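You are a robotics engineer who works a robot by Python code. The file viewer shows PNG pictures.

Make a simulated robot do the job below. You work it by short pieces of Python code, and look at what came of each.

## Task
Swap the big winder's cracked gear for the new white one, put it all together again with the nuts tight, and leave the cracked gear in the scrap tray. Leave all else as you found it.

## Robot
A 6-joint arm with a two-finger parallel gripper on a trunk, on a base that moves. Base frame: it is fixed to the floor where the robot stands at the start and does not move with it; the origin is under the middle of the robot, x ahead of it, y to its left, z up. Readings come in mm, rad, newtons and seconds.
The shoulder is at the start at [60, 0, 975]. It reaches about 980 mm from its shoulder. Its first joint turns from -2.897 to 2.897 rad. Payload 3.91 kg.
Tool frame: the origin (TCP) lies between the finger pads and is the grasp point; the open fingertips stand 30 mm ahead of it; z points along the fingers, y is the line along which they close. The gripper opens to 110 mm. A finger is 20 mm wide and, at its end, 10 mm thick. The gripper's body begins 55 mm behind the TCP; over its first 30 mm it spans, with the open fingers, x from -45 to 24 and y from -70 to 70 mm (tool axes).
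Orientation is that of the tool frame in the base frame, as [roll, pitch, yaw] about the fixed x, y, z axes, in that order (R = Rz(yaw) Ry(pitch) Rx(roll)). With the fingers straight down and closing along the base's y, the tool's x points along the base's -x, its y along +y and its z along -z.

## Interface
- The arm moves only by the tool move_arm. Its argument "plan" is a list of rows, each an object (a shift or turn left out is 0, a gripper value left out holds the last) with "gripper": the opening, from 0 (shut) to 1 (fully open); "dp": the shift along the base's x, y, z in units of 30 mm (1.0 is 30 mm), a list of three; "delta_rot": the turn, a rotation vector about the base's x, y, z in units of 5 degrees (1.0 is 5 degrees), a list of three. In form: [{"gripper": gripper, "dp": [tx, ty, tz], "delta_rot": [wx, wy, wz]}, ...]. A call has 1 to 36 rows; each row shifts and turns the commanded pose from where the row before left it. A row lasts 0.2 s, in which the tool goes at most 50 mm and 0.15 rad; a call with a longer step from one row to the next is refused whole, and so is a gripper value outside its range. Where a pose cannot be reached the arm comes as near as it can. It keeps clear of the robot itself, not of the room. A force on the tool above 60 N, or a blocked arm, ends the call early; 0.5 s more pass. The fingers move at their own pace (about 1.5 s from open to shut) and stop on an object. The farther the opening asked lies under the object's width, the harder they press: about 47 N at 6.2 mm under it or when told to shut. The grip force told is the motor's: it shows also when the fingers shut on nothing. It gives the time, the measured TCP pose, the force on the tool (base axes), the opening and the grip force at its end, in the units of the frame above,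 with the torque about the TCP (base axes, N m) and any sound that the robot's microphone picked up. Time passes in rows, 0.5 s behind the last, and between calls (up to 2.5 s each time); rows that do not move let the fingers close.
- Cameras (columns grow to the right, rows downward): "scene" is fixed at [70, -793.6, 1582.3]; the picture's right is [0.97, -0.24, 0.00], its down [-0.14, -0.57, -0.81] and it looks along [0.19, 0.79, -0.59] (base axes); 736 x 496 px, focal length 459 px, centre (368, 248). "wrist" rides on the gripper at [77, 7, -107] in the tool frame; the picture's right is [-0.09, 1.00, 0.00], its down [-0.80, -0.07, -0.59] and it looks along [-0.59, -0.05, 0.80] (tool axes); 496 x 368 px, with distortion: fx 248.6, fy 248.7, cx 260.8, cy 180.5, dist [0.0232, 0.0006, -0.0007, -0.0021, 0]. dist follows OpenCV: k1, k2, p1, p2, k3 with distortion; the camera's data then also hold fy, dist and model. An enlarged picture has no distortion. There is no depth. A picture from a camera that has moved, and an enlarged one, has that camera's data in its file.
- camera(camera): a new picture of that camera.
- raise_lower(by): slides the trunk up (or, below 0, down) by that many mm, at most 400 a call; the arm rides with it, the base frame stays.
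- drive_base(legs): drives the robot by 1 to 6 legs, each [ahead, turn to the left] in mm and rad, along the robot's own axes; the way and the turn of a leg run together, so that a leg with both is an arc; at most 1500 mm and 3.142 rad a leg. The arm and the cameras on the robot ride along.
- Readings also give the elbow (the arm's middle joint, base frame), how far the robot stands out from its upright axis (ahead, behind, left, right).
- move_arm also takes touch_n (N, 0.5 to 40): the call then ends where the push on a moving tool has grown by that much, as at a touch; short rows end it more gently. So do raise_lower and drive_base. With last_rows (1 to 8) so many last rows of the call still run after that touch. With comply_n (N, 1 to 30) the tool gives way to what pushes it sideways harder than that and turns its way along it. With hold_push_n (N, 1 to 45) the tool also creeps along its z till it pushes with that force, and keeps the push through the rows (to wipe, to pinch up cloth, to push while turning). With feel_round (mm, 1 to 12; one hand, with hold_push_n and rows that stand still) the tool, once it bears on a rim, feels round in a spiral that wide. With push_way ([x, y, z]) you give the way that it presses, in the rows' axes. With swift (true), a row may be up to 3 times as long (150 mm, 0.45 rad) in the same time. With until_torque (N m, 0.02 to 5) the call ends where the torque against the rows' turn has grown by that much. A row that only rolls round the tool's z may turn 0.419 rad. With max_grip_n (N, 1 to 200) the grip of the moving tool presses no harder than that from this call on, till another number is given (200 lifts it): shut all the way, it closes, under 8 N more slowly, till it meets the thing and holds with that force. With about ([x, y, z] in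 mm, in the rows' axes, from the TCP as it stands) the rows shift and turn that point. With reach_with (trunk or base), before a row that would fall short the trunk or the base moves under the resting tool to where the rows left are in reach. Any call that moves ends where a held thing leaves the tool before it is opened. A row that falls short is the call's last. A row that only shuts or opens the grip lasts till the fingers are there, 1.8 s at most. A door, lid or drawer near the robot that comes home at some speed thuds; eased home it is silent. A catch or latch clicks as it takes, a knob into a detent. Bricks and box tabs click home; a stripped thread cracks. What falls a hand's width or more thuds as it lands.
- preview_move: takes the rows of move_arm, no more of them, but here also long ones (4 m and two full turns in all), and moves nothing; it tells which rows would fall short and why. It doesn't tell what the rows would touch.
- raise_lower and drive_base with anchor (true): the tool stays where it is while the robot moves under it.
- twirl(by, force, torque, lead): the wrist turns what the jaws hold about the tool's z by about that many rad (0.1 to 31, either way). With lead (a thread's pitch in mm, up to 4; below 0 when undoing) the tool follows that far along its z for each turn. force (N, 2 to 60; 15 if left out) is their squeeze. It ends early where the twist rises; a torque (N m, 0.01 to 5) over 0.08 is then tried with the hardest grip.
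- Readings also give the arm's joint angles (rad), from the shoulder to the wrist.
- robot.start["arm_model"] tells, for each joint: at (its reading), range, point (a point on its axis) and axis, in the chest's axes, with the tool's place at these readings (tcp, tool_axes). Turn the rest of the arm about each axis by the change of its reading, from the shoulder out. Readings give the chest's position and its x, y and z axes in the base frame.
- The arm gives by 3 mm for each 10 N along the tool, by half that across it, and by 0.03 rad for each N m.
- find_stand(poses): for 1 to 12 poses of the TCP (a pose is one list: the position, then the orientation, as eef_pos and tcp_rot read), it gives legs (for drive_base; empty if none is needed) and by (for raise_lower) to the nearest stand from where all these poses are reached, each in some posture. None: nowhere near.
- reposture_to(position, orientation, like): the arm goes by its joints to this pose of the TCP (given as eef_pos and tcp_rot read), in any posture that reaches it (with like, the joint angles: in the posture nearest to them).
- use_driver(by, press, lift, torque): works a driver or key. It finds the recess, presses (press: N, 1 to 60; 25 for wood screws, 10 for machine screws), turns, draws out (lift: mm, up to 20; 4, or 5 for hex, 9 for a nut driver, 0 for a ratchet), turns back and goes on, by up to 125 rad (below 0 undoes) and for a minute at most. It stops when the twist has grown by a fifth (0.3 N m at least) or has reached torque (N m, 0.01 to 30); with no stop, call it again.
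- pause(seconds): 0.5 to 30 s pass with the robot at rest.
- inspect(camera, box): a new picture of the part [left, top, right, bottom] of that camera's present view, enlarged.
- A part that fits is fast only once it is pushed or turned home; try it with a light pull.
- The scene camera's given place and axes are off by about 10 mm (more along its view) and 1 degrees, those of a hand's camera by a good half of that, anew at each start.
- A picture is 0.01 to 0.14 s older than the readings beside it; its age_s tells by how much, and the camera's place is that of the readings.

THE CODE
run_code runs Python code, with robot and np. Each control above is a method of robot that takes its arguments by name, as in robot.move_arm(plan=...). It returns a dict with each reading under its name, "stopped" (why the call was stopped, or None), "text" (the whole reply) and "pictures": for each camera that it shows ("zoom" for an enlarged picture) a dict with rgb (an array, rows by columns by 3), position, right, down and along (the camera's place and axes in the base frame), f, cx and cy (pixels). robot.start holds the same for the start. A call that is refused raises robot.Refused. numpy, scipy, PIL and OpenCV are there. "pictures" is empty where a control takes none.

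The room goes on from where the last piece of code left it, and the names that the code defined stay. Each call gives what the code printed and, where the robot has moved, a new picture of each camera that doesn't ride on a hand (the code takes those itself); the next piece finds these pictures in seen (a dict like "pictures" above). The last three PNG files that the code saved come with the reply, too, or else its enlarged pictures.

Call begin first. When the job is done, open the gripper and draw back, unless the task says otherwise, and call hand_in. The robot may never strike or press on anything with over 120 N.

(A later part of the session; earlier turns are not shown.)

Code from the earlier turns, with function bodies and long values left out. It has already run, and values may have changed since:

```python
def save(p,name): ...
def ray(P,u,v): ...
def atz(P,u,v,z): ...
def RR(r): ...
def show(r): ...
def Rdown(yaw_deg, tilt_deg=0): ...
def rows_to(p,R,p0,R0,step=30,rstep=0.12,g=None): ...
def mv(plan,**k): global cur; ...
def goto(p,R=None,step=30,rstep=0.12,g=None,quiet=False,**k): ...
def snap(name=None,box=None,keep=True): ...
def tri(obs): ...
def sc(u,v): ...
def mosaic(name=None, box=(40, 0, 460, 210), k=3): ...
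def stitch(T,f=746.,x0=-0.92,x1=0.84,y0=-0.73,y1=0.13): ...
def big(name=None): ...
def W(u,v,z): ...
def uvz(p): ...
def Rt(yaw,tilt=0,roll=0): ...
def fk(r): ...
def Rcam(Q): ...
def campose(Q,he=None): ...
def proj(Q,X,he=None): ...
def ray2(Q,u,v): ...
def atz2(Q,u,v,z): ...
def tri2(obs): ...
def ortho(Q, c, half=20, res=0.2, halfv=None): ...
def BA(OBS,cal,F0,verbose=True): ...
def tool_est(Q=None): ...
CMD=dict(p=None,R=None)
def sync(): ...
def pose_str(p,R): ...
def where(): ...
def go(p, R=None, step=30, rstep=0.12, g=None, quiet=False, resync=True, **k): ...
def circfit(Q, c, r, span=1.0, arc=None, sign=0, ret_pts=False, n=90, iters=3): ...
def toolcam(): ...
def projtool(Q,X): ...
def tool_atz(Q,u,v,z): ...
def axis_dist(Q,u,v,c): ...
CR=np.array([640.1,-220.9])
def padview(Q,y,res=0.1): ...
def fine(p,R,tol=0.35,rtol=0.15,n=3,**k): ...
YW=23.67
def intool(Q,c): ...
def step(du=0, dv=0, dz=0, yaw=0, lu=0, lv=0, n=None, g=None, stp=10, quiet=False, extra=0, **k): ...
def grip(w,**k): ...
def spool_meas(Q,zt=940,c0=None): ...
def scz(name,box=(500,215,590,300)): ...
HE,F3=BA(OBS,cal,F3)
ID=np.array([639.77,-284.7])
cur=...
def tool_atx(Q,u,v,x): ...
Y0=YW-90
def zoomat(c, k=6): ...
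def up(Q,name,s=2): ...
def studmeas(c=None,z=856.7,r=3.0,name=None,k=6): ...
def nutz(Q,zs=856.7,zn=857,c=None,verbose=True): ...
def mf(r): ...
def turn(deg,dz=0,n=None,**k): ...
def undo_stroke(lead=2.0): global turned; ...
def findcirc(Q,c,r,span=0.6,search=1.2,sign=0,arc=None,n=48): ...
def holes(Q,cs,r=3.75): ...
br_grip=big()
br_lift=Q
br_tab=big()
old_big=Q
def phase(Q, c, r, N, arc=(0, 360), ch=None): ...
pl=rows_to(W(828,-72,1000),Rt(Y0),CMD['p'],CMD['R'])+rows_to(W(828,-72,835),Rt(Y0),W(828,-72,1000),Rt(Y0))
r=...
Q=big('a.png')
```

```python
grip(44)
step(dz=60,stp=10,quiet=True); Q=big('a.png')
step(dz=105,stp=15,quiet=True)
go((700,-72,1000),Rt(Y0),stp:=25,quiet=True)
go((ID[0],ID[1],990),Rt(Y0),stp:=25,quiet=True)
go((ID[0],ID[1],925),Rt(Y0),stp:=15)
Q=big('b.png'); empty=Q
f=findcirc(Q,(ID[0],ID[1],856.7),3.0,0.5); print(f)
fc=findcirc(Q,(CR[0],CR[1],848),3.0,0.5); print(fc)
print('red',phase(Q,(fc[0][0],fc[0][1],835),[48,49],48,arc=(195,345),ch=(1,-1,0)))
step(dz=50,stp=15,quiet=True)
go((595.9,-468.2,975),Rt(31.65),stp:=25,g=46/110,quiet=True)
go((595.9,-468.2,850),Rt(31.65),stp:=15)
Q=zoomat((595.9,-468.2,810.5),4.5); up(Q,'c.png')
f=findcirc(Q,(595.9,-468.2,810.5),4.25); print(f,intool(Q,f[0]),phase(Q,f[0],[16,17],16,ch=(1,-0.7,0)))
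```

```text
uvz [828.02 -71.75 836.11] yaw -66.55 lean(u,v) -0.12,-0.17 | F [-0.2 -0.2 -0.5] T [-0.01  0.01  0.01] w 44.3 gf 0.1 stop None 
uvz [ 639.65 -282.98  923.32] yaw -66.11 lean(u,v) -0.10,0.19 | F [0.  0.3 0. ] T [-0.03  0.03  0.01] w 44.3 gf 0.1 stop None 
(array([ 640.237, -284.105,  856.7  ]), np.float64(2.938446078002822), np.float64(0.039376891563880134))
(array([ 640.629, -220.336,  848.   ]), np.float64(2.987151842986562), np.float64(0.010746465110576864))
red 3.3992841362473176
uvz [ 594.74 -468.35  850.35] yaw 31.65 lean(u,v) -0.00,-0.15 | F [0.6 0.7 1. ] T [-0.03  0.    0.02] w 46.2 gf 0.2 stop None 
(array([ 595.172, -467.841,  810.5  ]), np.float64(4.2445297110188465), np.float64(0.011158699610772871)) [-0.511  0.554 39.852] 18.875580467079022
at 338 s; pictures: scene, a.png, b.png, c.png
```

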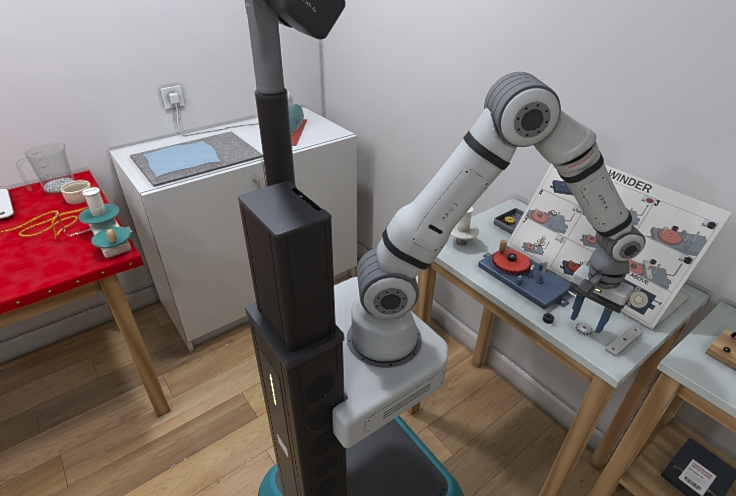

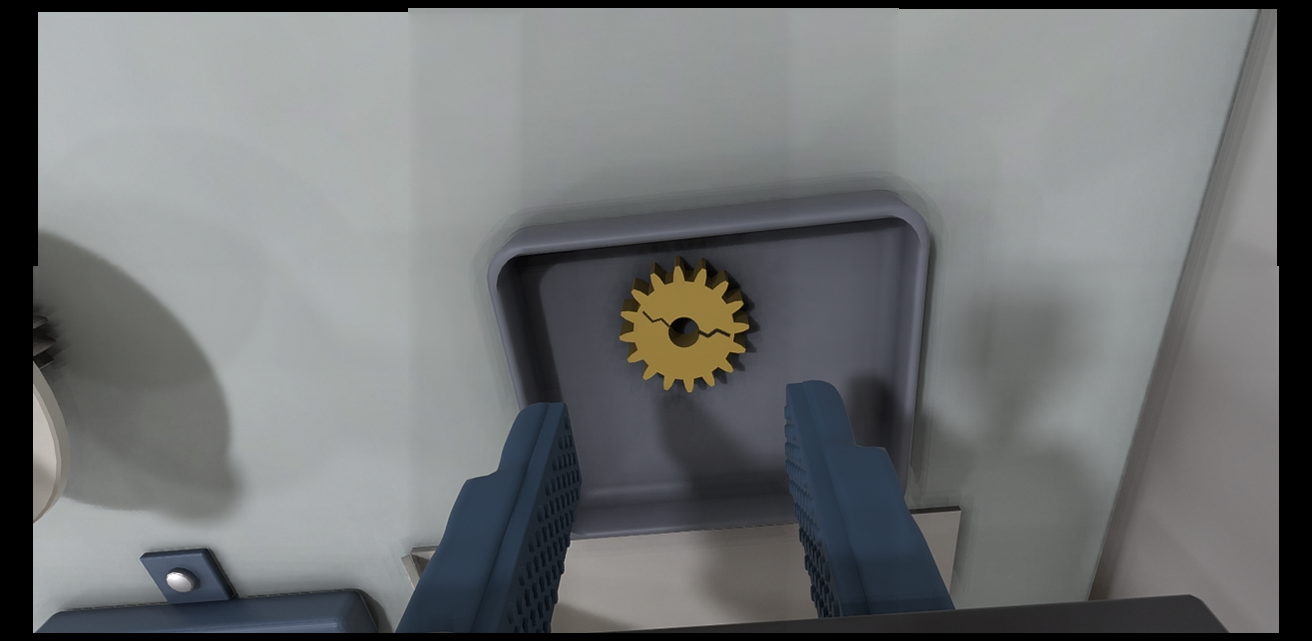

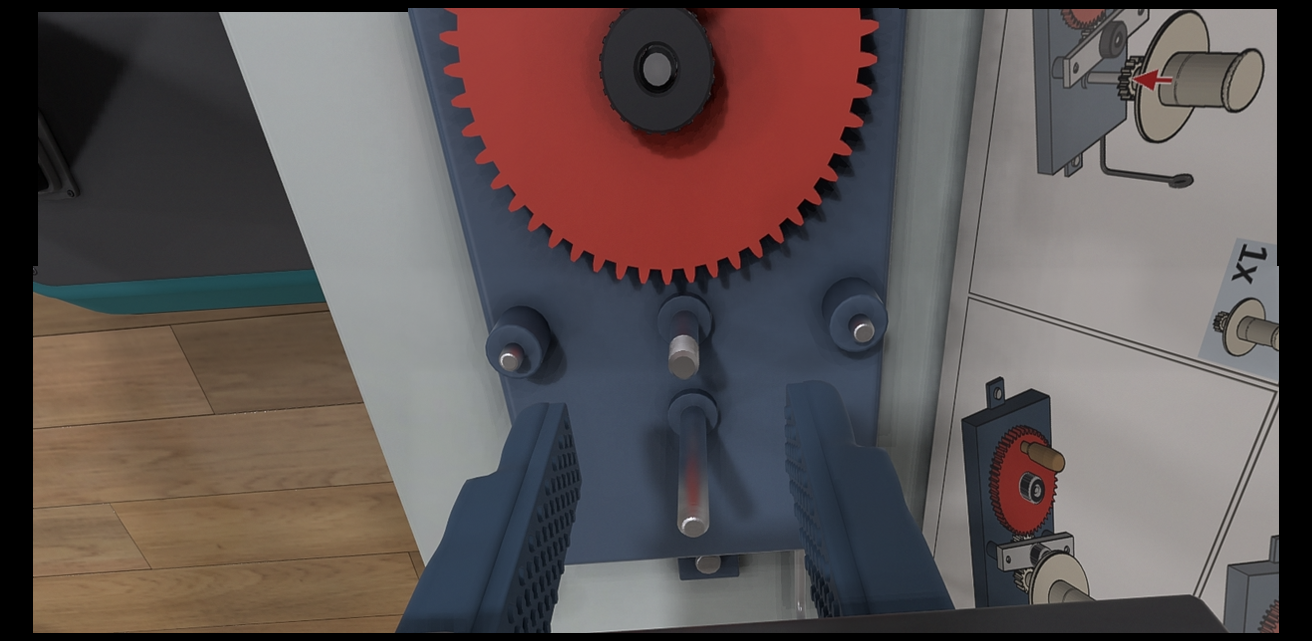

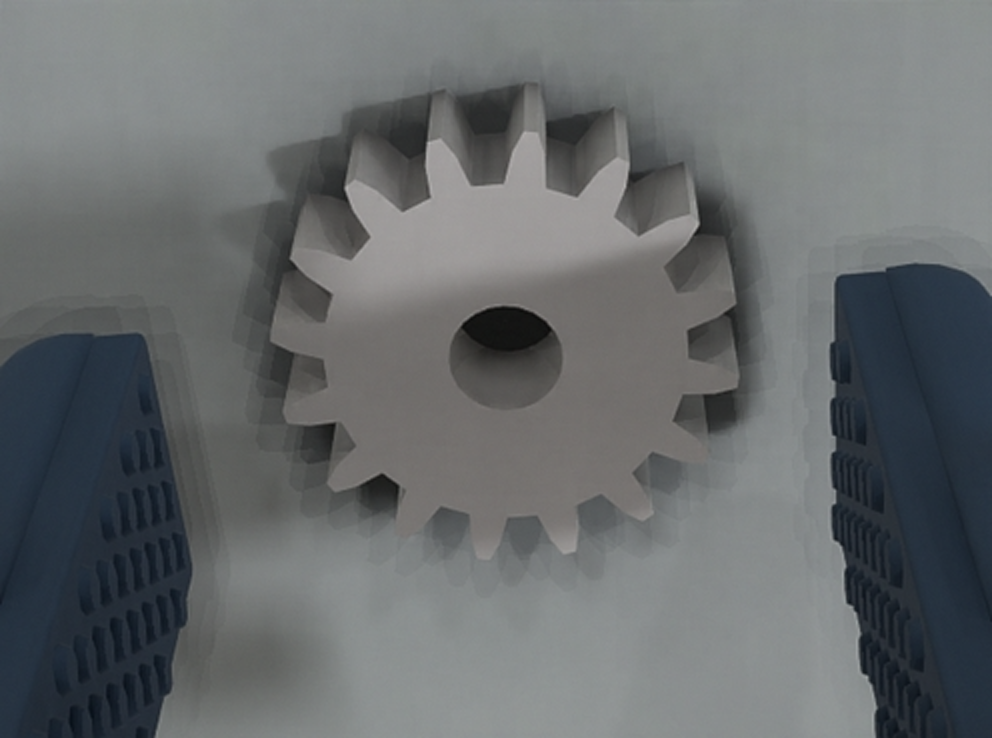

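```python
step(0.3,0.4,-17.5,stp=3,touch_n=4)
Q=zoomat((595.9,-468.2,810.5),4.5)
f=findcirc(Q,(595.9,-468.2,810.5),4.25); print(f,intool(Q,f[0]))
grip(0,max_grip_n=35)
Q=zoomat((595.9,-468.2,810.5),4.5); new_grip=Q
f=findcirc(Q,(595.9,-468.2,810.5),4.25); GT=intool(Q,f[0]); print(f,GT,phase(Q,f[0],[16,17],16,arc=(120,240),ch=(1,-0.7,0)))
step(dz=30,stp=5)
def tool2uvz(Q,t):
    p,R=tool_est(Q); return uvz(p+R@np.array(t))
Q=zoomat(tool2uvz(snap(keep=False),GT),4.5); up(Q,'a.png')
f=findcirc(Q,tool2uvz(Q,GT),4.25); print(f,intool(Q,f[0]),phase(Q,f[0],[16,17],16,arc=(120,240),ch=(1,-0.7,0)))
```

```text
uvz [ 596.42 -468.32  833.78] yaw 31.78 lean(u,v) 0.02,-0.36 | F [0.3 0.3 0.1] T [-0.01  0.    0.01] w 46.2 gf 0.1 stop None 
   eef [ 596.9 -466.3  832.2] fk uvz [ 596.29 -466.09  833.56] yaw 31.68 lean(u,v) 0.09,-0.34
(array([ 596.324, -468.996,  810.5  ]), np.float64(4.262407045885382), np.float64(0.010200459952654839)) [ 0.18  -0.514 23.28 ]
uvz [ 595.6  -468.    833.35] yaw 31.69 lean(u,v) 0.35,0.17 | F [-0.2  0.3  0.2] T [ 0.01 -0.   -0.03] w 33.5 gf 31.4 stop None 
(array([ 595.137, -467.789,  810.5  ]), np.float64(4.240220550730291), np.float64(0.014999985699762242)) [ 0.575  0.227 22.851] 19.16592706605602
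uvz [ 596.15 -469.02  861.54] yaw 31.82 lean(u,v) 0.41,0.17 | F [-0.2  0.5  0.3] T [ 0.02 -0.01 -0.02] w 33.5 gf 31.3 stop None 
   eef [ 596.7 -468.4  863.3] fk uvz [ 595.82 -467.1   863.62] yaw 31.68 lean(u,v) 0.41,0.05
(array([ 595.722, -468.795,  838.681]), np.float64(4.2391821940241154), np.float64(0.020117197614396787)) [ 0.572  0.236 22.851] 19.237255057869127
at 342 s; pictures: scene, a.png
```

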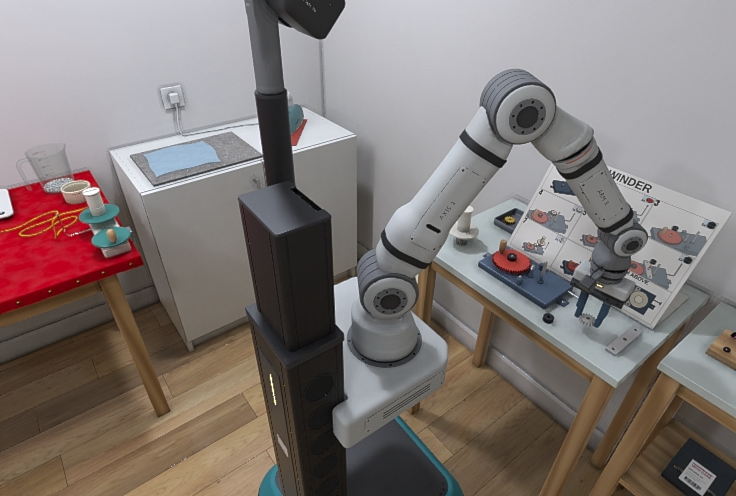

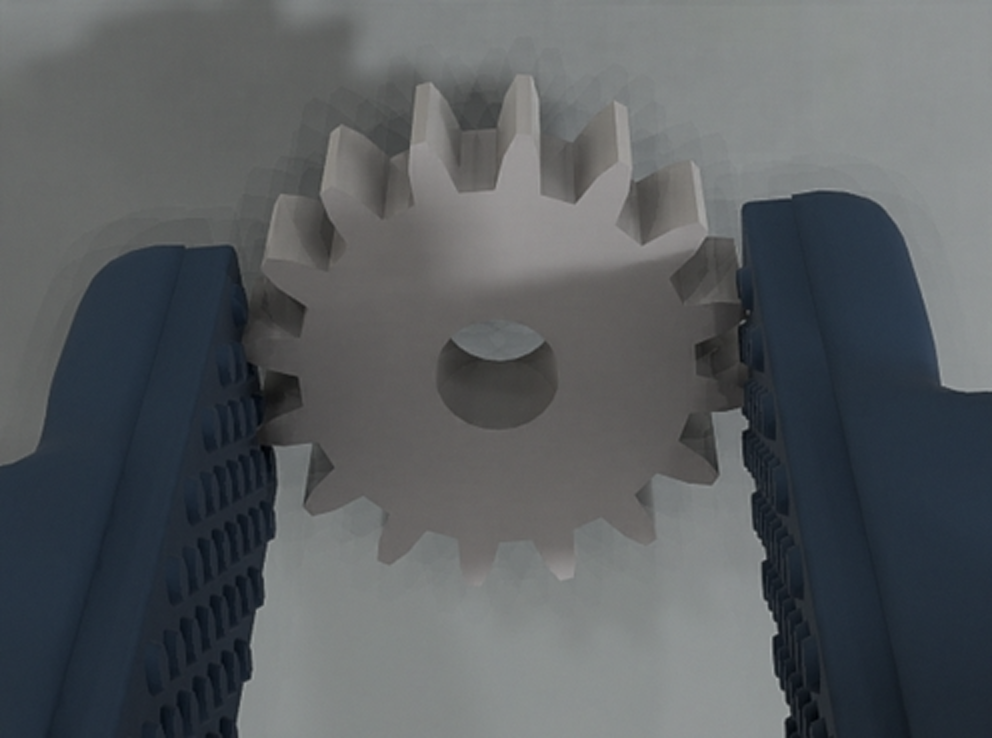

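```python
def pinfit(Q,c,z=843.5):
    return findcirc(Q,(c[0],c[1],z),2.05,0.4,search=1.6,n=40)
for Qr in (old_big,empty):
    s=findcirc(Qr,(ID[0],ID[1],856.7),3.0,0.5); c=findcirc(Qr,(CR[0],CR[1],848),3.0,0.5)
    a=pinfit(Qr,F3['pin']); b=pinfit(Qr,F3['fpin'])
    print('stud',s,'\n crank-stud',c[0]-s[0],c[1:],'\n pins',a[0]-s[0],a[1:],b[0]-s[0],b[1:])
step(dz=110,stp=15,quiet=True)
YG=-55.2
go((ID[0],ID[1]-0.5,972),Rt(YG),stp:=25,quiet=True)
go((ID[0],ID[1]-0.5,915),Rt(YG),stp:=10)
step(dz=-20,stp=3,touch_n=4)
Q=big('a.png')
def locate(Q):
    c=findcirc(Q,(CR[0],CR[1],848),3.0,0.5); a=pinfit(Q,F3['pin']); b=pinfit(Q,F3['fpin'])
    print(' crank',c[0]-[0.35,63.85,0],c[1:],'\n pins',(a[0]+b[0])/2,a[0],a[1:],b[0],b[1:])
    return c,a,b
c,a,b=locate(Q)
f=findcirc(Q,tool2uvz(Q,GT),4.25); print('gear',f,intool(Q,f[0]),phase(Q,f[0],[16,17],16,arc=(30,150),ch=(1,-0.7,0)))
scz('b.png',(505,225,575,295));
```

```text
stud (array([ 641.088, -284.815,  856.7  ]), np.float64(2.9720735121143482), np.float64(0.041404767448558255)) 
 crank-stud [ 0.563 63.723 -8.7  ] (np.float64(2.9803603024737777), np.float64(0.009917637146076075)) 
 pins [-48.145   0.452 -13.2  ] (np.float64(2.0937537517532037), np.float64(0.09404592740604834)) [ 47.954  -0.328 -13.2  ] (np.float64(2.5674423353571405), np.float64(0.045765478612640464))
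stud (array([ 640.237, -284.105,  856.7  ]), np.float64(2.938446078002822), np.float64(0.039376891563880134)) 
 crank-stud [ 0.392 63.769 -8.7  ] (np.float64(2.987151842986562), np.float64(0.010746465110576864)) 
 pins [-47.904  -0.09  -13.2  ] (np.float64(2.243021914712886), np.float64(0.06017240387157052)) [ 45.064  -3.432 -13.2  ] (np.float64(1.8388290832715504), np.float64(0.13768073182894314))
uvz [ 640.39 -284.59  914.6 ] yaw -55.01 lean(u,v) 0.16,0.21 | F [ 0.4 -0.1 -0.1] T [-0.01  0.01  0.03] w 33.5 gf 31.3 stop None 
uvz [ 639.03 -283.46  894.84] yaw -54.96 lean(u,v) 0.05,0.17 | F [ 0.6 -0.2  0.7] T [-0.01  0.04 -0.01] w 33.5 gf 30.6 stop None 
   eef [ 642.1 -286.1  894.8] fk uvz [ 640.03 -283.74  894.9 ] yaw -54.89 lean(u,v) -0.01,0.12
 crank [ 638.032 -283.522  848.   ] (np.float64(2.9857273608984505), np.float64(0.010666877704394118)) 
 pins [ 639.93  -283.952  843.5  ] [ 593.839 -283.983  843.5  ] (np.float64(2.079296269770213), np.float64(0.11342959223535565)) [ 686.021 -283.921  843.5  ] (np.float64(2.2682589624056524), np.float64(0.0651856013772536))
gear (array([ 639.136, -282.807,  871.99 ]), np.float64(4.221328409102396), np.float64(0.010732038167433622)) [ 0.553  0.197 22.851] 0.7704223136313092
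at 351 s; pictures: scene, a.png, b.png
```

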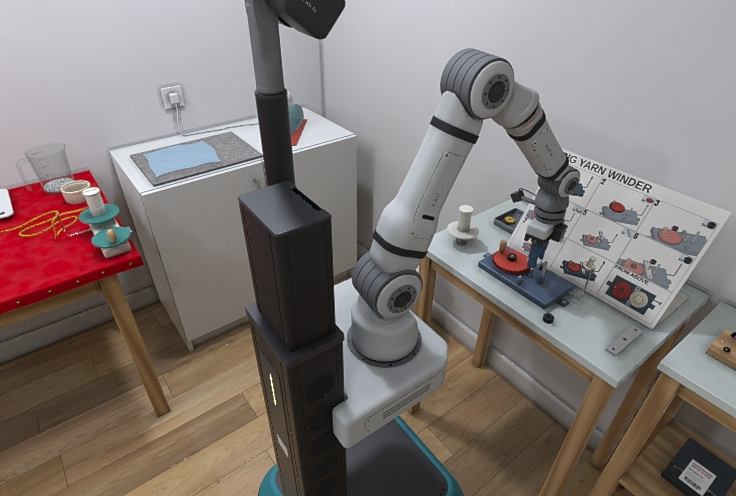

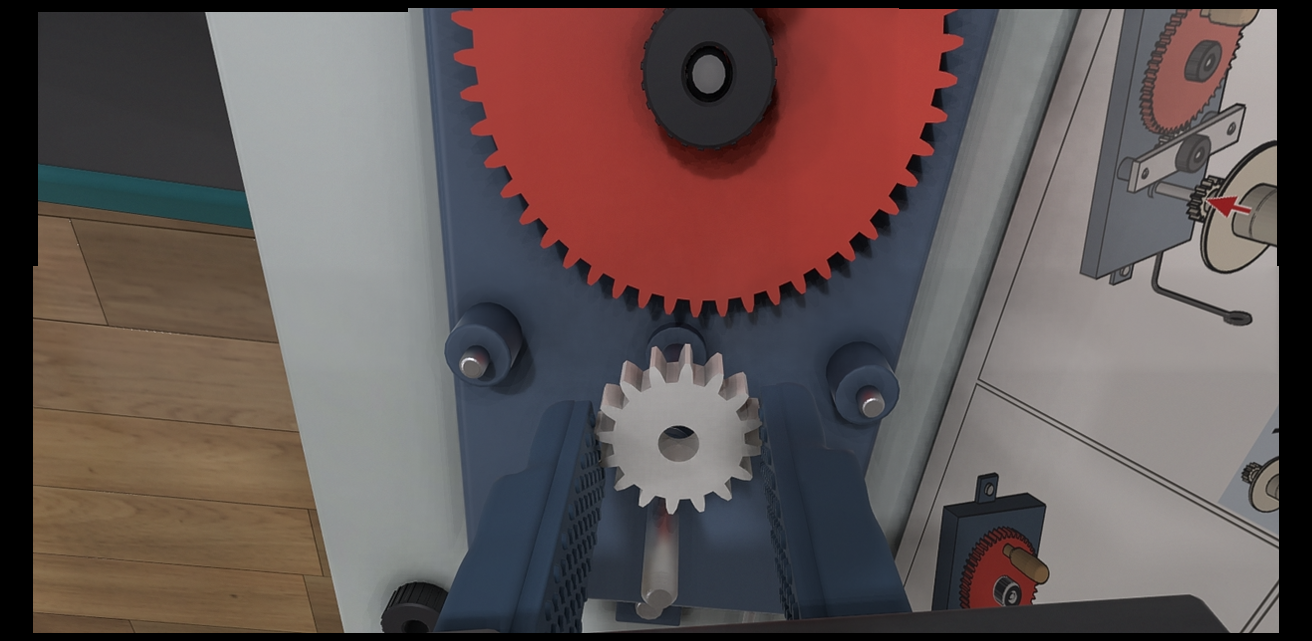

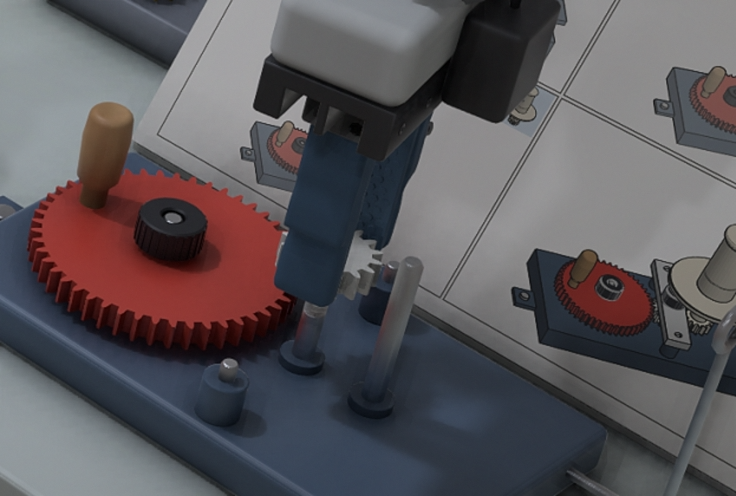

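```python
print((atz2(Q,470,366,843.5)+atz2(Q,872,405,843.5))/2,atz2(Q,470,366,843.5),atz2(Q,872,405,843.5))
def crank(k=6):
    Q=zoomat((CR[0],CR[1],848),k); c=findcirc(Q,(CR[0],CR[1],848),3.0,0.6,search=2.4,sign=-1,n=32); return Q,c
def gear_err():
    Q,c=crank(); s=c[0]-[0.45,63.75,0]; g=tool2uvz(Q,GT); e=(s-g)[:2]
    print('err',np.round(e,2),'r',round(c[1],2),round(c[2],3),pose_str(*tool_est(Q))); return e
for i in range(6):
    e=gear_err()
    if np.linalg.norm(e)<0.4: break
    step(e[0]*0.5,e[1]*0.5,-0.3,quiet=True,extra=1)
```

```text
[ 637.865 -282.966  843.5  ] [ 590.071 -282.904  843.5  ] [ 685.658 -283.028  843.5  ]
err [-1.19 -0.66] r 2.97 0.011 uvz [ 639.03 -283.46  894.84] yaw -54.96 lean(u,v) 0.05,0.17
err [-0.99 -0.69] r 2.97 0.01 uvz [ 638.82 -283.47  895.04] yaw -54.96 lean(u,v) 0.05,0.17
err [ 0.25 -0.43] r 2.96 0.012 uvz [ 640.19 -286.34  894.43] yaw -54.95 lean(u,v) 0.06,0.18
err [ 0.23 -0.47] r 2.96 0.011 uvz [ 640.18 -286.25  894.42] yaw -54.95 lean(u,v) 0.04,0.18
err [0.48 0.59] r 2.97 0.012 uvz [ 639.04 -286.28  894.32] yaw -54.94 lean(u,v) 0.19,0.06
err [-0.29 -0.2 ] r 2.97 0.01 uvz [ 640.08 -285.11  893.67] yaw -55.03 lean(u,v) 0.16,0.16
at 353 s; pictures: scene, 799_zoom.png, 802_zoom.png, 805_zoom.png
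```

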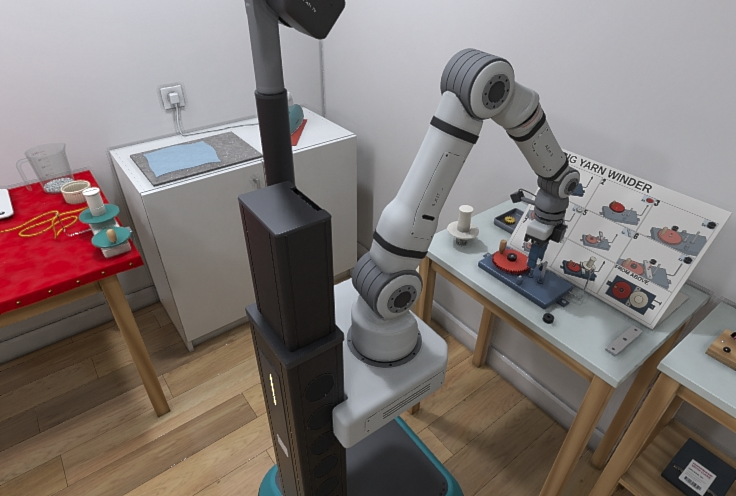

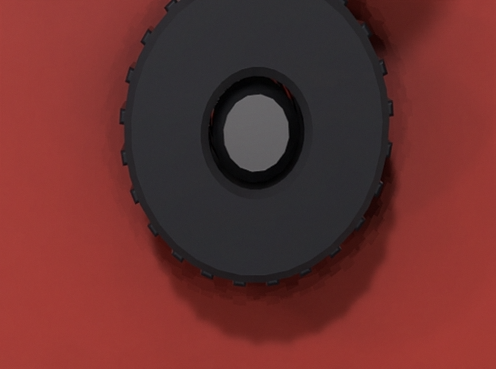

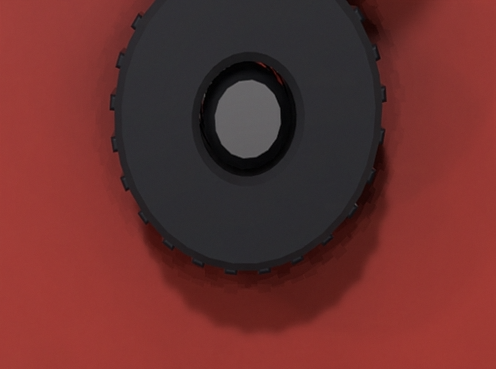

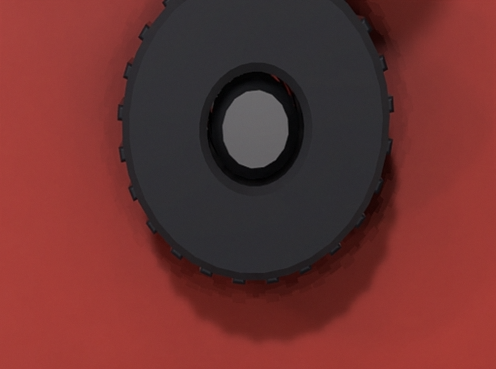

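```python
r=step(dz=-12,stp=1,touch_n=5)
gear_err()
Q=zoomat(tool2uvz(snap(keep=False),GT),3.5); up(Q,'a.png'); scz('b.png',(505,225,575,295));
```

```text
uvz [ 639.5  -284.79  880.88] yaw -55.12 lean(u,v) 0.16,0.23 | F [-0.2 -0.7  0.1] T [ 0.01 -0.01 -0.01] w 33.5 gf 31.2 stop None 
   eef [ 639.6 -285.3  881.2] fk uvz [ 638.82 -284.44  881.83] yaw -54.89 lean(u,v) -0.01,0.11
err [-0.02 -0.12] r 2.95 0.01 uvz [ 639.5  -284.79  880.88] yaw -55.12 lean(u,v) 0.16,0.23
at 356 s; pictures: scene, a.png, b.png
```

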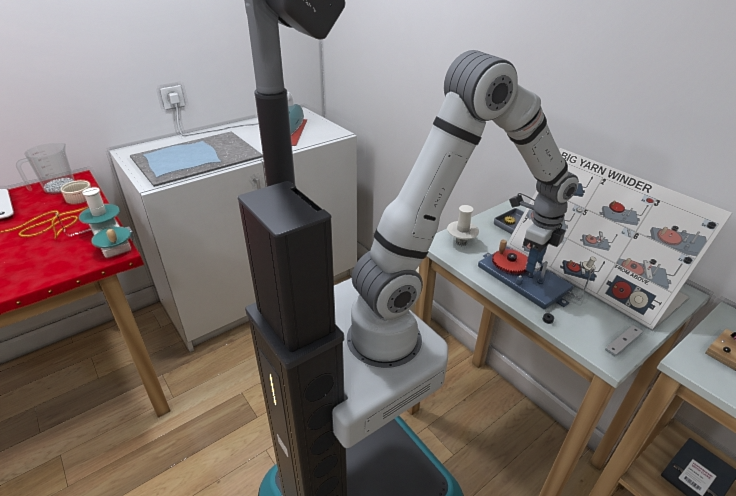

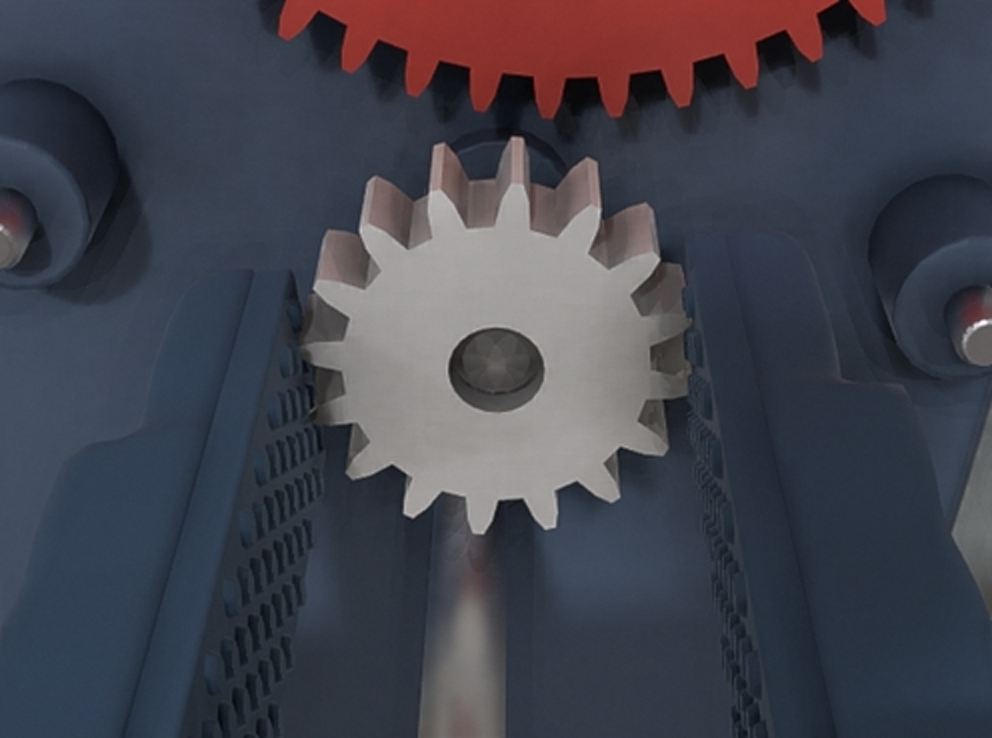

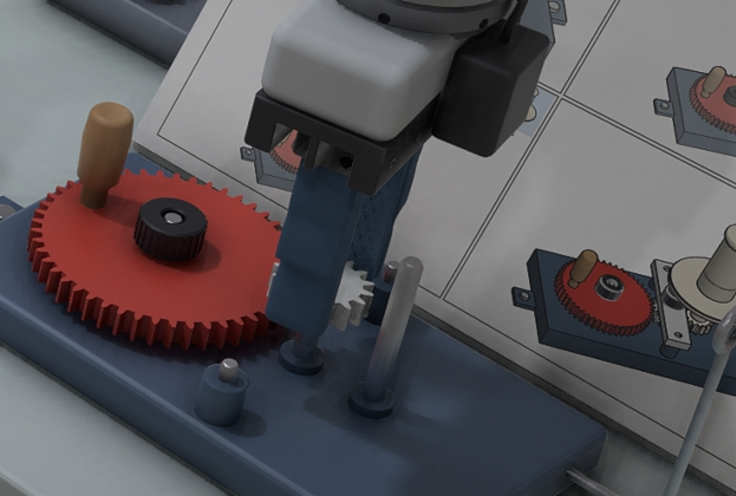

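```python
r=step(dz=-11.5,stp=1.5,touch_n=5,yaw=-0.3)
Q=zoomat(tool2uvz(snap(keep=False),GT)+[0,10,-5],5); up(Q,'a.png')
```

```text
uvz [ 640.37 -286.28  870.1 ] yaw -55.52 lean(u,v) 0.17,0.14 | F [ 0.2  0.1 -0.6] T [0.02 0.07 0.03] w 33.5 gf 31.4 stop None 
   eef [ 640.2 -286.5  871. ] fk uvz [ 639.63 -285.23  870.66] yaw -55.50 lean(u,v) 0.11,0.17
at 358 s; pictures: scene, a.png
```

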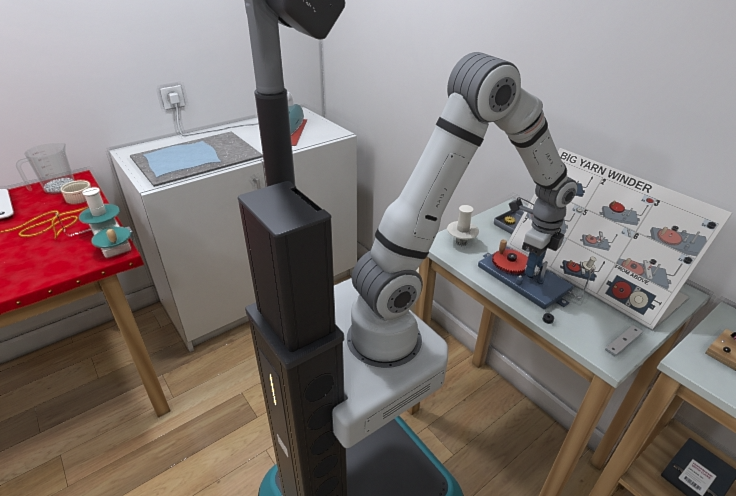

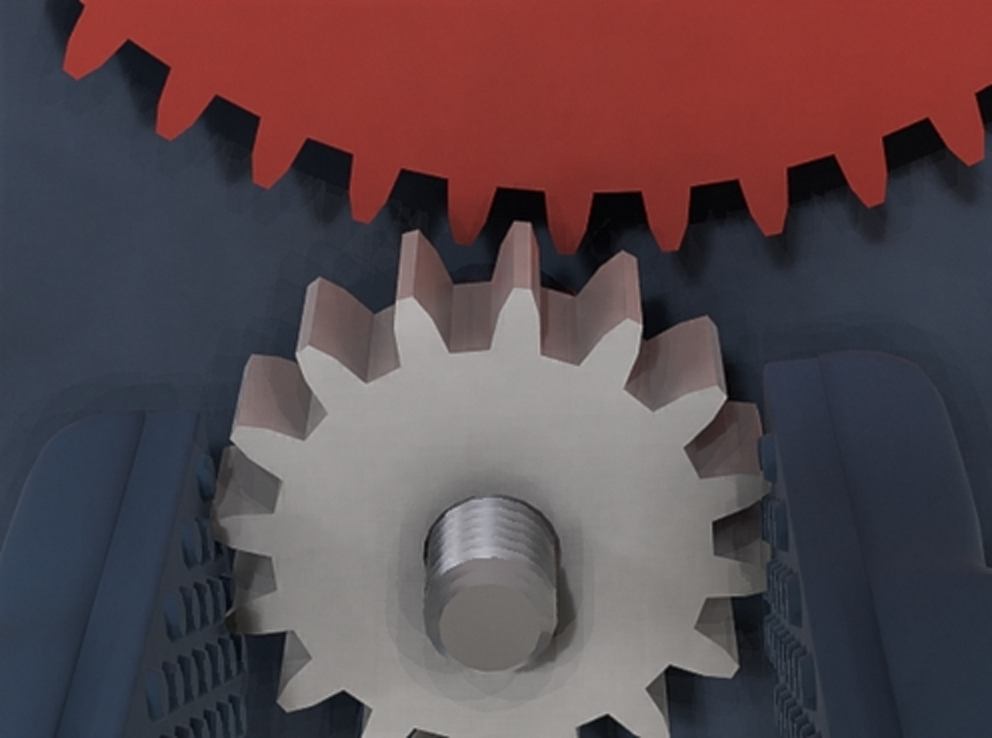

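```python
r=step(dz=-16,stp=1,touch_n=5)
Q=zoomat(tool2uvz(snap(keep=False),GT)+[0,6,0],4); up(Q,'a.png'); scz('b.png',(505,225,575,295));
```

```text
uvz [ 639.86 -286.25  858.32] yaw -55.52 lean(u,v) 0.09,0.19 | F [0.  0.5 0.5] T [0.   0.   0.01] w 33.5 gf 31.4 stop stopped in row 16: the force on the tool changed by as much as was asked; the commanded pose now lies on the row's line, as far along as the tool got 
   eef [ 638.6 -284.9  857.9] fk uvz [ 638.89 -284.23  858.42] yaw -55.50 lean(u,v) 0.06,0.17
at 362 s; pictures: scene, a.png, b.png
```

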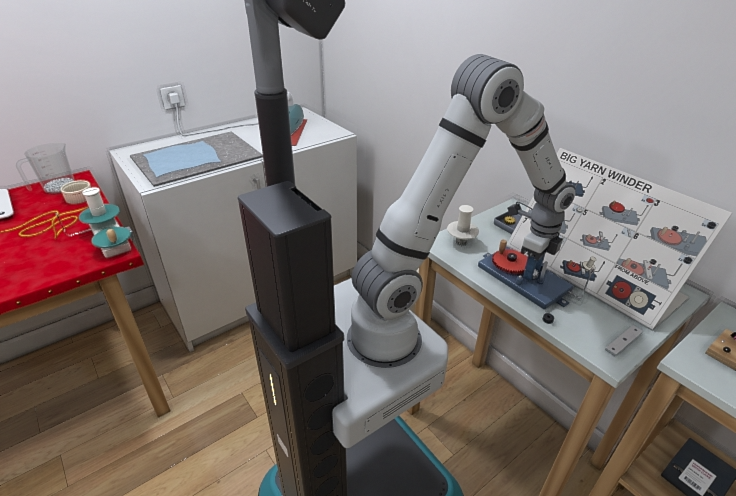

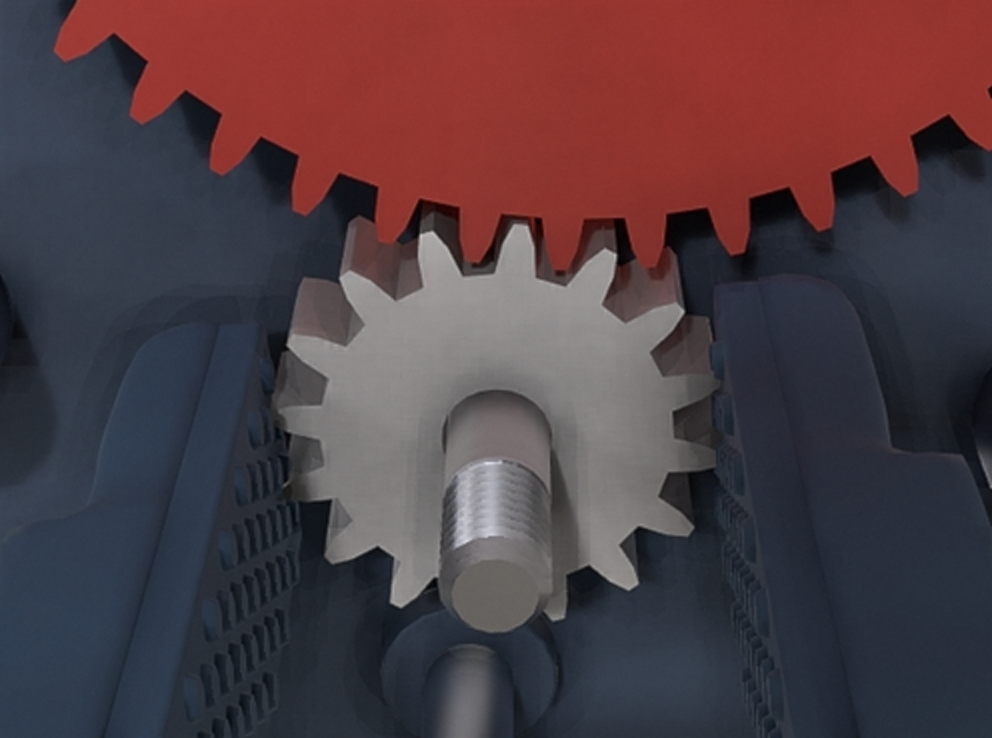

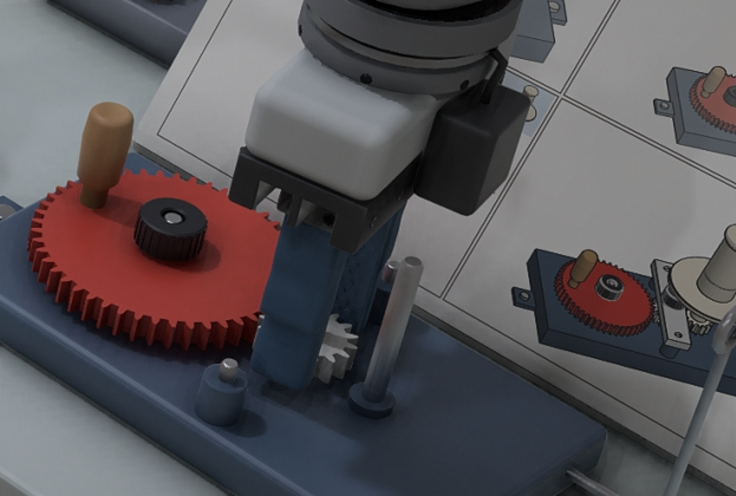

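```python
grip(42)
step(dz=32,stp=4,touch_n=5)
Q=zoomat((ID[0],ID[1],835),4.5); up(Q,'a.png')
f=findcirc(Q,(ID[0],ID[1],856.7),3.0,0.5,search=2); print(f, 'phase',phase(Q,(f[0][0],f[0][1],835),[16,17],16,arc=(135,405),ch=(0,1,0)))
step(dz=80,stp=15,quiet=True)
pb=uvz(tool_est(br_tab)[0]); print(pb)
go((pb[0],pb[1],970),Rt(YW),stp:=25,g=34/110,quiet=True)
go((pb[0],pb[1],850),Rt(YW),stp:=15)
Q=big('b.png'); hs=holes(Q,[(pb[0]-69.7,pb[1]+1,808.6),(pb[0]+25.7,pb[1],808.6)])
```

```text
uvz [ 640.06 -286.24  858.02] yaw -55.52 lean(u,v) 0.07,0.19 | F [ 0.8 -0.9  0.4] T [ 0.03  0.01 -0.01] w 42.3 gf 0.1 stop None 
uvz [ 640.33 -285.2   888.59] yaw -55.64 lean(u,v) 0.21,0.15 | F [ 0.1 -0.  -0.9] T [-0.01  0.02  0.03] w 42.3 gf 0.1 stop None 
   eef [ 640.3 -285.4  888.6] fk uvz [ 638.84 -285.32  889.92] yaw -55.52 lean(u,v) -0.00,0.11
(array([ 640.43 , -283.924,  856.7  ]), np.float64(2.9573218871412528), np.float64(0.03821474556287341)) phase 21.62189904418999
[ 659.524 -542.851  831.18 ]
uvz [ 660.1  -543.23  850.15] yaw 23.64 lean(u,v) 0.39,-0.42 | F [-0.5 -0.4  0.1] T [-0.   -0.01  0.  ] w 33.6 gf 0.0 stop None 
hole [ 590.51 -542.18  808.6 ] r 3.65 0.04 tool [69.89  0.91 41.07]
hole [ 686.72 -543.13  808.6 ] r 3.65 0.042 tool [-26.32   0.57  41.74]
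at 372 s; pictures: scene, a.png, b.png
```

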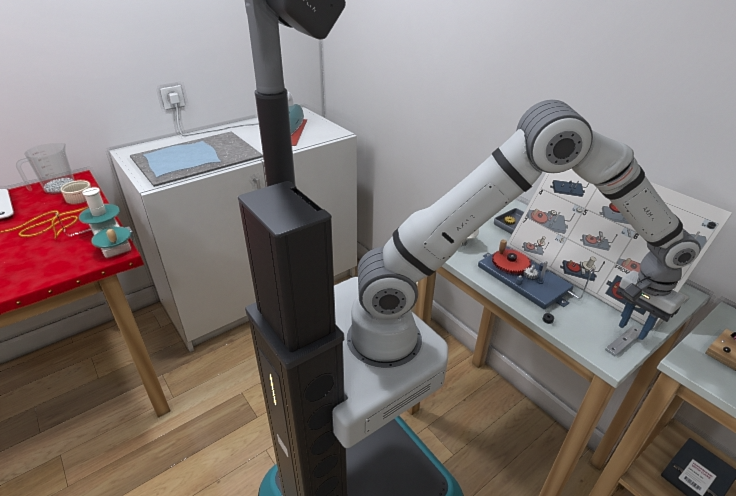

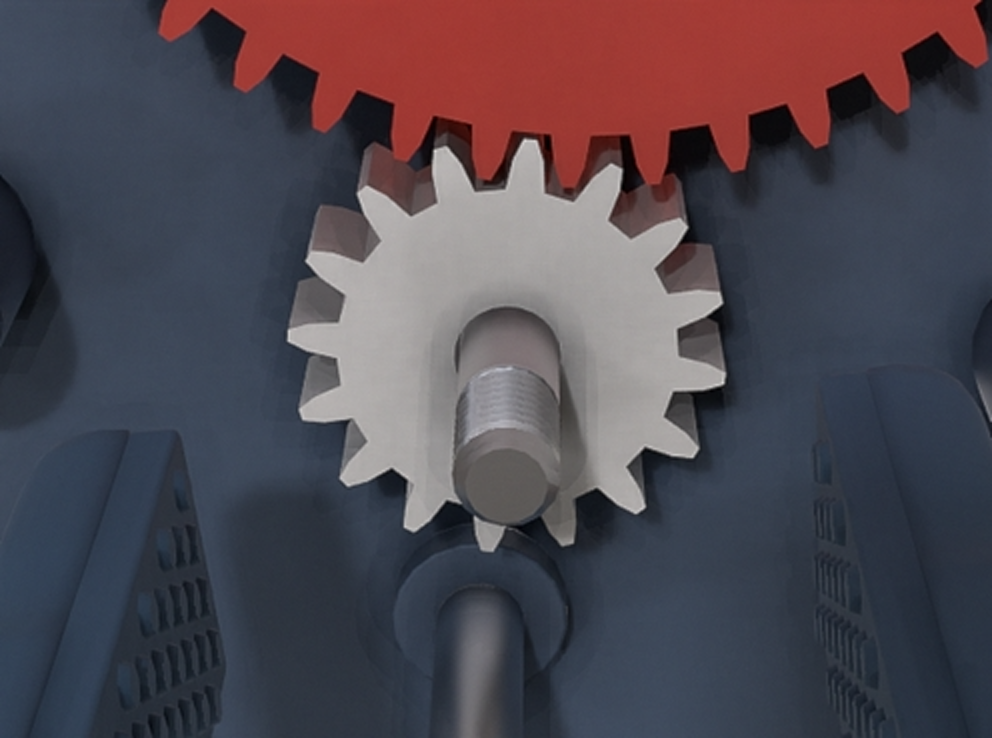

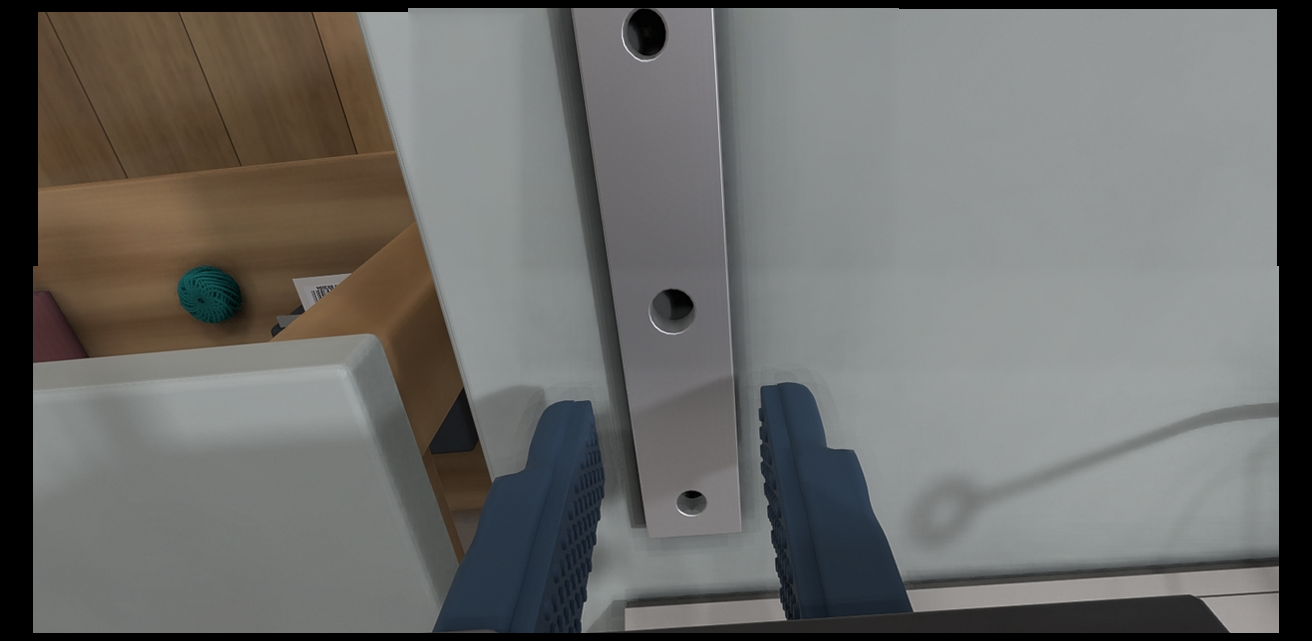

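```python
step(0,0.2,-17.5,lu=-0.25,lv=0.3,stp=2,touch_n=4)
Q=big(); hs=holes(Q,[(590.5,-542.2,808.6),(686.7,-543.1,808.6)])
grip(0,max_grip_n=45)
Q=big('a.png'); BT=holes(Q,[(590.5,-542.2,808.6),(686.7,-543.1,808.6)])
f=findcirc(Q,(638.6,-542.6,808.6),4.6); print(f,intool(Q,f[0]))
print('before:'); 
for Qr in (br_lift,): 
    holes(Qr,[tool2uvz(Qr,(69.7,0.67,23.1)),tool2uvz(Qr,(-25.7,0.1,23.1))]); f=findcirc(Qr,tool2uvz(Qr,(22,0.4,23.1)),4.6); print(f,intool(Qr,f[0]))
```

```text
uvz [ 659.9  -542.87  832.32] yaw 23.64 lean(u,v) -0.20,-0.13 | F [-0.2 -0.6 -0.1] T [0.03 0.01 0.02] w 33.6 gf 0.1 stop None 
   eef [ 660.1 -542.5  832.4] fk uvz [ 660.28 -541.28  832.73] yaw 23.67 lean(u,v) -0.23,-0.18
hole [ 589.87 -542.3   808.6 ] r 3.65 0.044 tool [69.96  0.19 23.96]
hole [ 685.45 -543.19  808.6 ] r 3.62 0.048 tool [-25.63  -0.1   23.63]
uvz [ 660.09 -542.94  832.02] yaw 23.64 lean(u,v) -0.20,-0.12 | F [-0.5  0.9 -0.3] T [-0.01  0.   -0.02] w 22.9 gf 46.7 stop None 
hole [ 589.85 -542.27  808.6 ] r 3.65 0.041 tool [70.17  0.28 23.66]
hole [ 685.44 -543.    808.6 ] r 3.63 0.041 tool [-25.43   0.15  23.33]
(array([ 637.705, -542.635,  808.6  ]), np.float64(4.624948797058326), np.float64(0.019817501693739192)) [22.308  0.216 23.495]
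before:
hole [ 592.97 -283.98  865.19] r 3.73 0.138 tool [69.88  0.55 23.1 ]
hole [ 688.49 -284.3   865.39] r 3.65 0.039 tool [-25.65   0.12  23.1 ]
(array([ 640.952, -284.149,  865.29 ]), np.float64(4.6282408789393585), np.float64(0.01996707247206997)) [21.894  0.321 23.1  ]
at 375 s; pictures: scene, a.png
```

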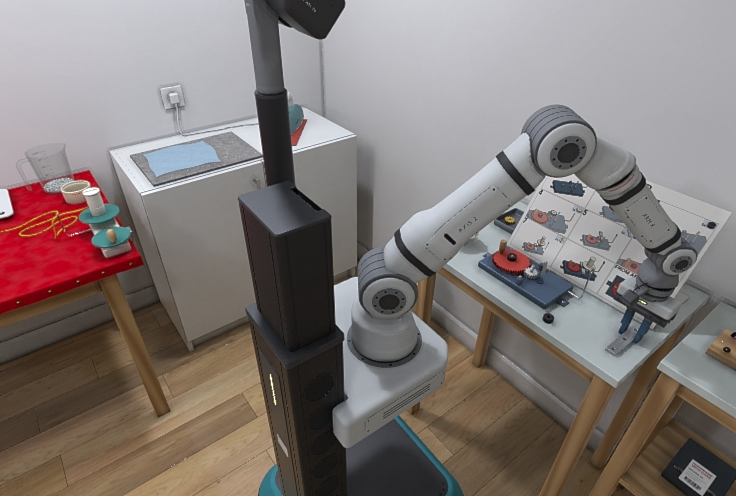

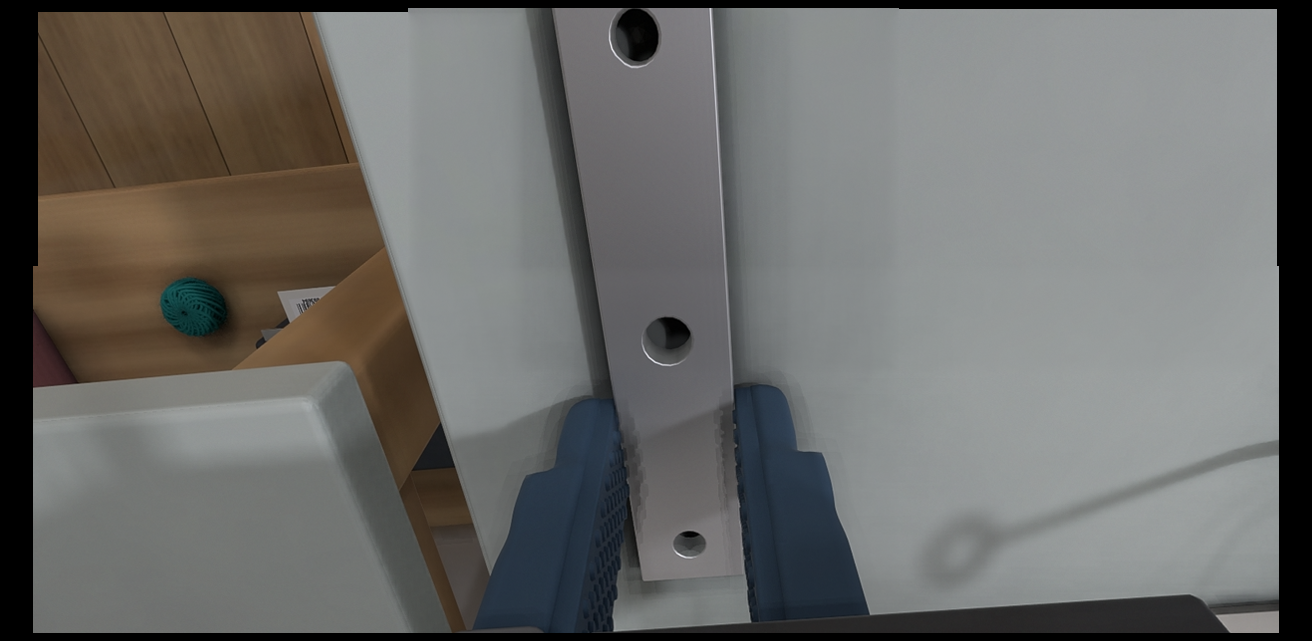

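```python
BC=np.array([22.31,0.22,23.5])
c=findcirc(br_grip,(CR[0],CR[1],848),3.0,0.6,search=2.4,sign=-1,n=32)
mid=(np.array([592.39,-284.62])+np.array([687.76,-285.42]))/2
print('ref offset',c[0][:2]-mid,c[1:])
step(dz=135,stp=15,quiet=True)
go((662.1,-285,967),Rt(YW),stp:=25,quiet=True)
go((662.1,-285,925),Rt(YW),stp:=12)
step(dz=-31,stp=3,touch_n=4)
def br_err():
    Q,c=crank(); s=c[0]-[0.35,63.85,0]; g=tool2uvz(Q,BC); e=(s-g)[:2]
    print('err',np.round(e,2),'r',round(c[1],2),round(c[2],3),pose_str(*tool_est(Q))); return e
br_err()
Q=big('a.png'); scz('b.png',(505,225,575,295));
```

```text
ref offset [ 0.578 64.089] (np.float64(2.9846741523236027), np.float64(0.010677784158457548))
uvz [ 661.1  -286.88  924.67] yaw 23.56 lean(u,v) 0.11,0.24 | F [-0.6  0.6 -0.2] T [0.01 0.01 0.01] w 22.9 gf 46.6 stop None 
uvz [ 661.09 -284.5   894.94] yaw 23.60 lean(u,v) 0.08,0.26 | F [-0.1 -1.  -0.5] T [-0.01 -0.03 -0.03] w 22.9 gf 46.8 stop None 
   eef [ 660.8 -284.3  895.1] fk uvz [ 661.1  -284.23  896.27] yaw 23.64 lean(u,v) 0.17,0.18
err [ 1.02 -0.17] r 2.96 0.011 uvz [ 661.09 -284.5   894.94] yaw 23.60 lean(u,v) 0.08,0.26
at 384 s; pictures: scene, a.png, b.png
```

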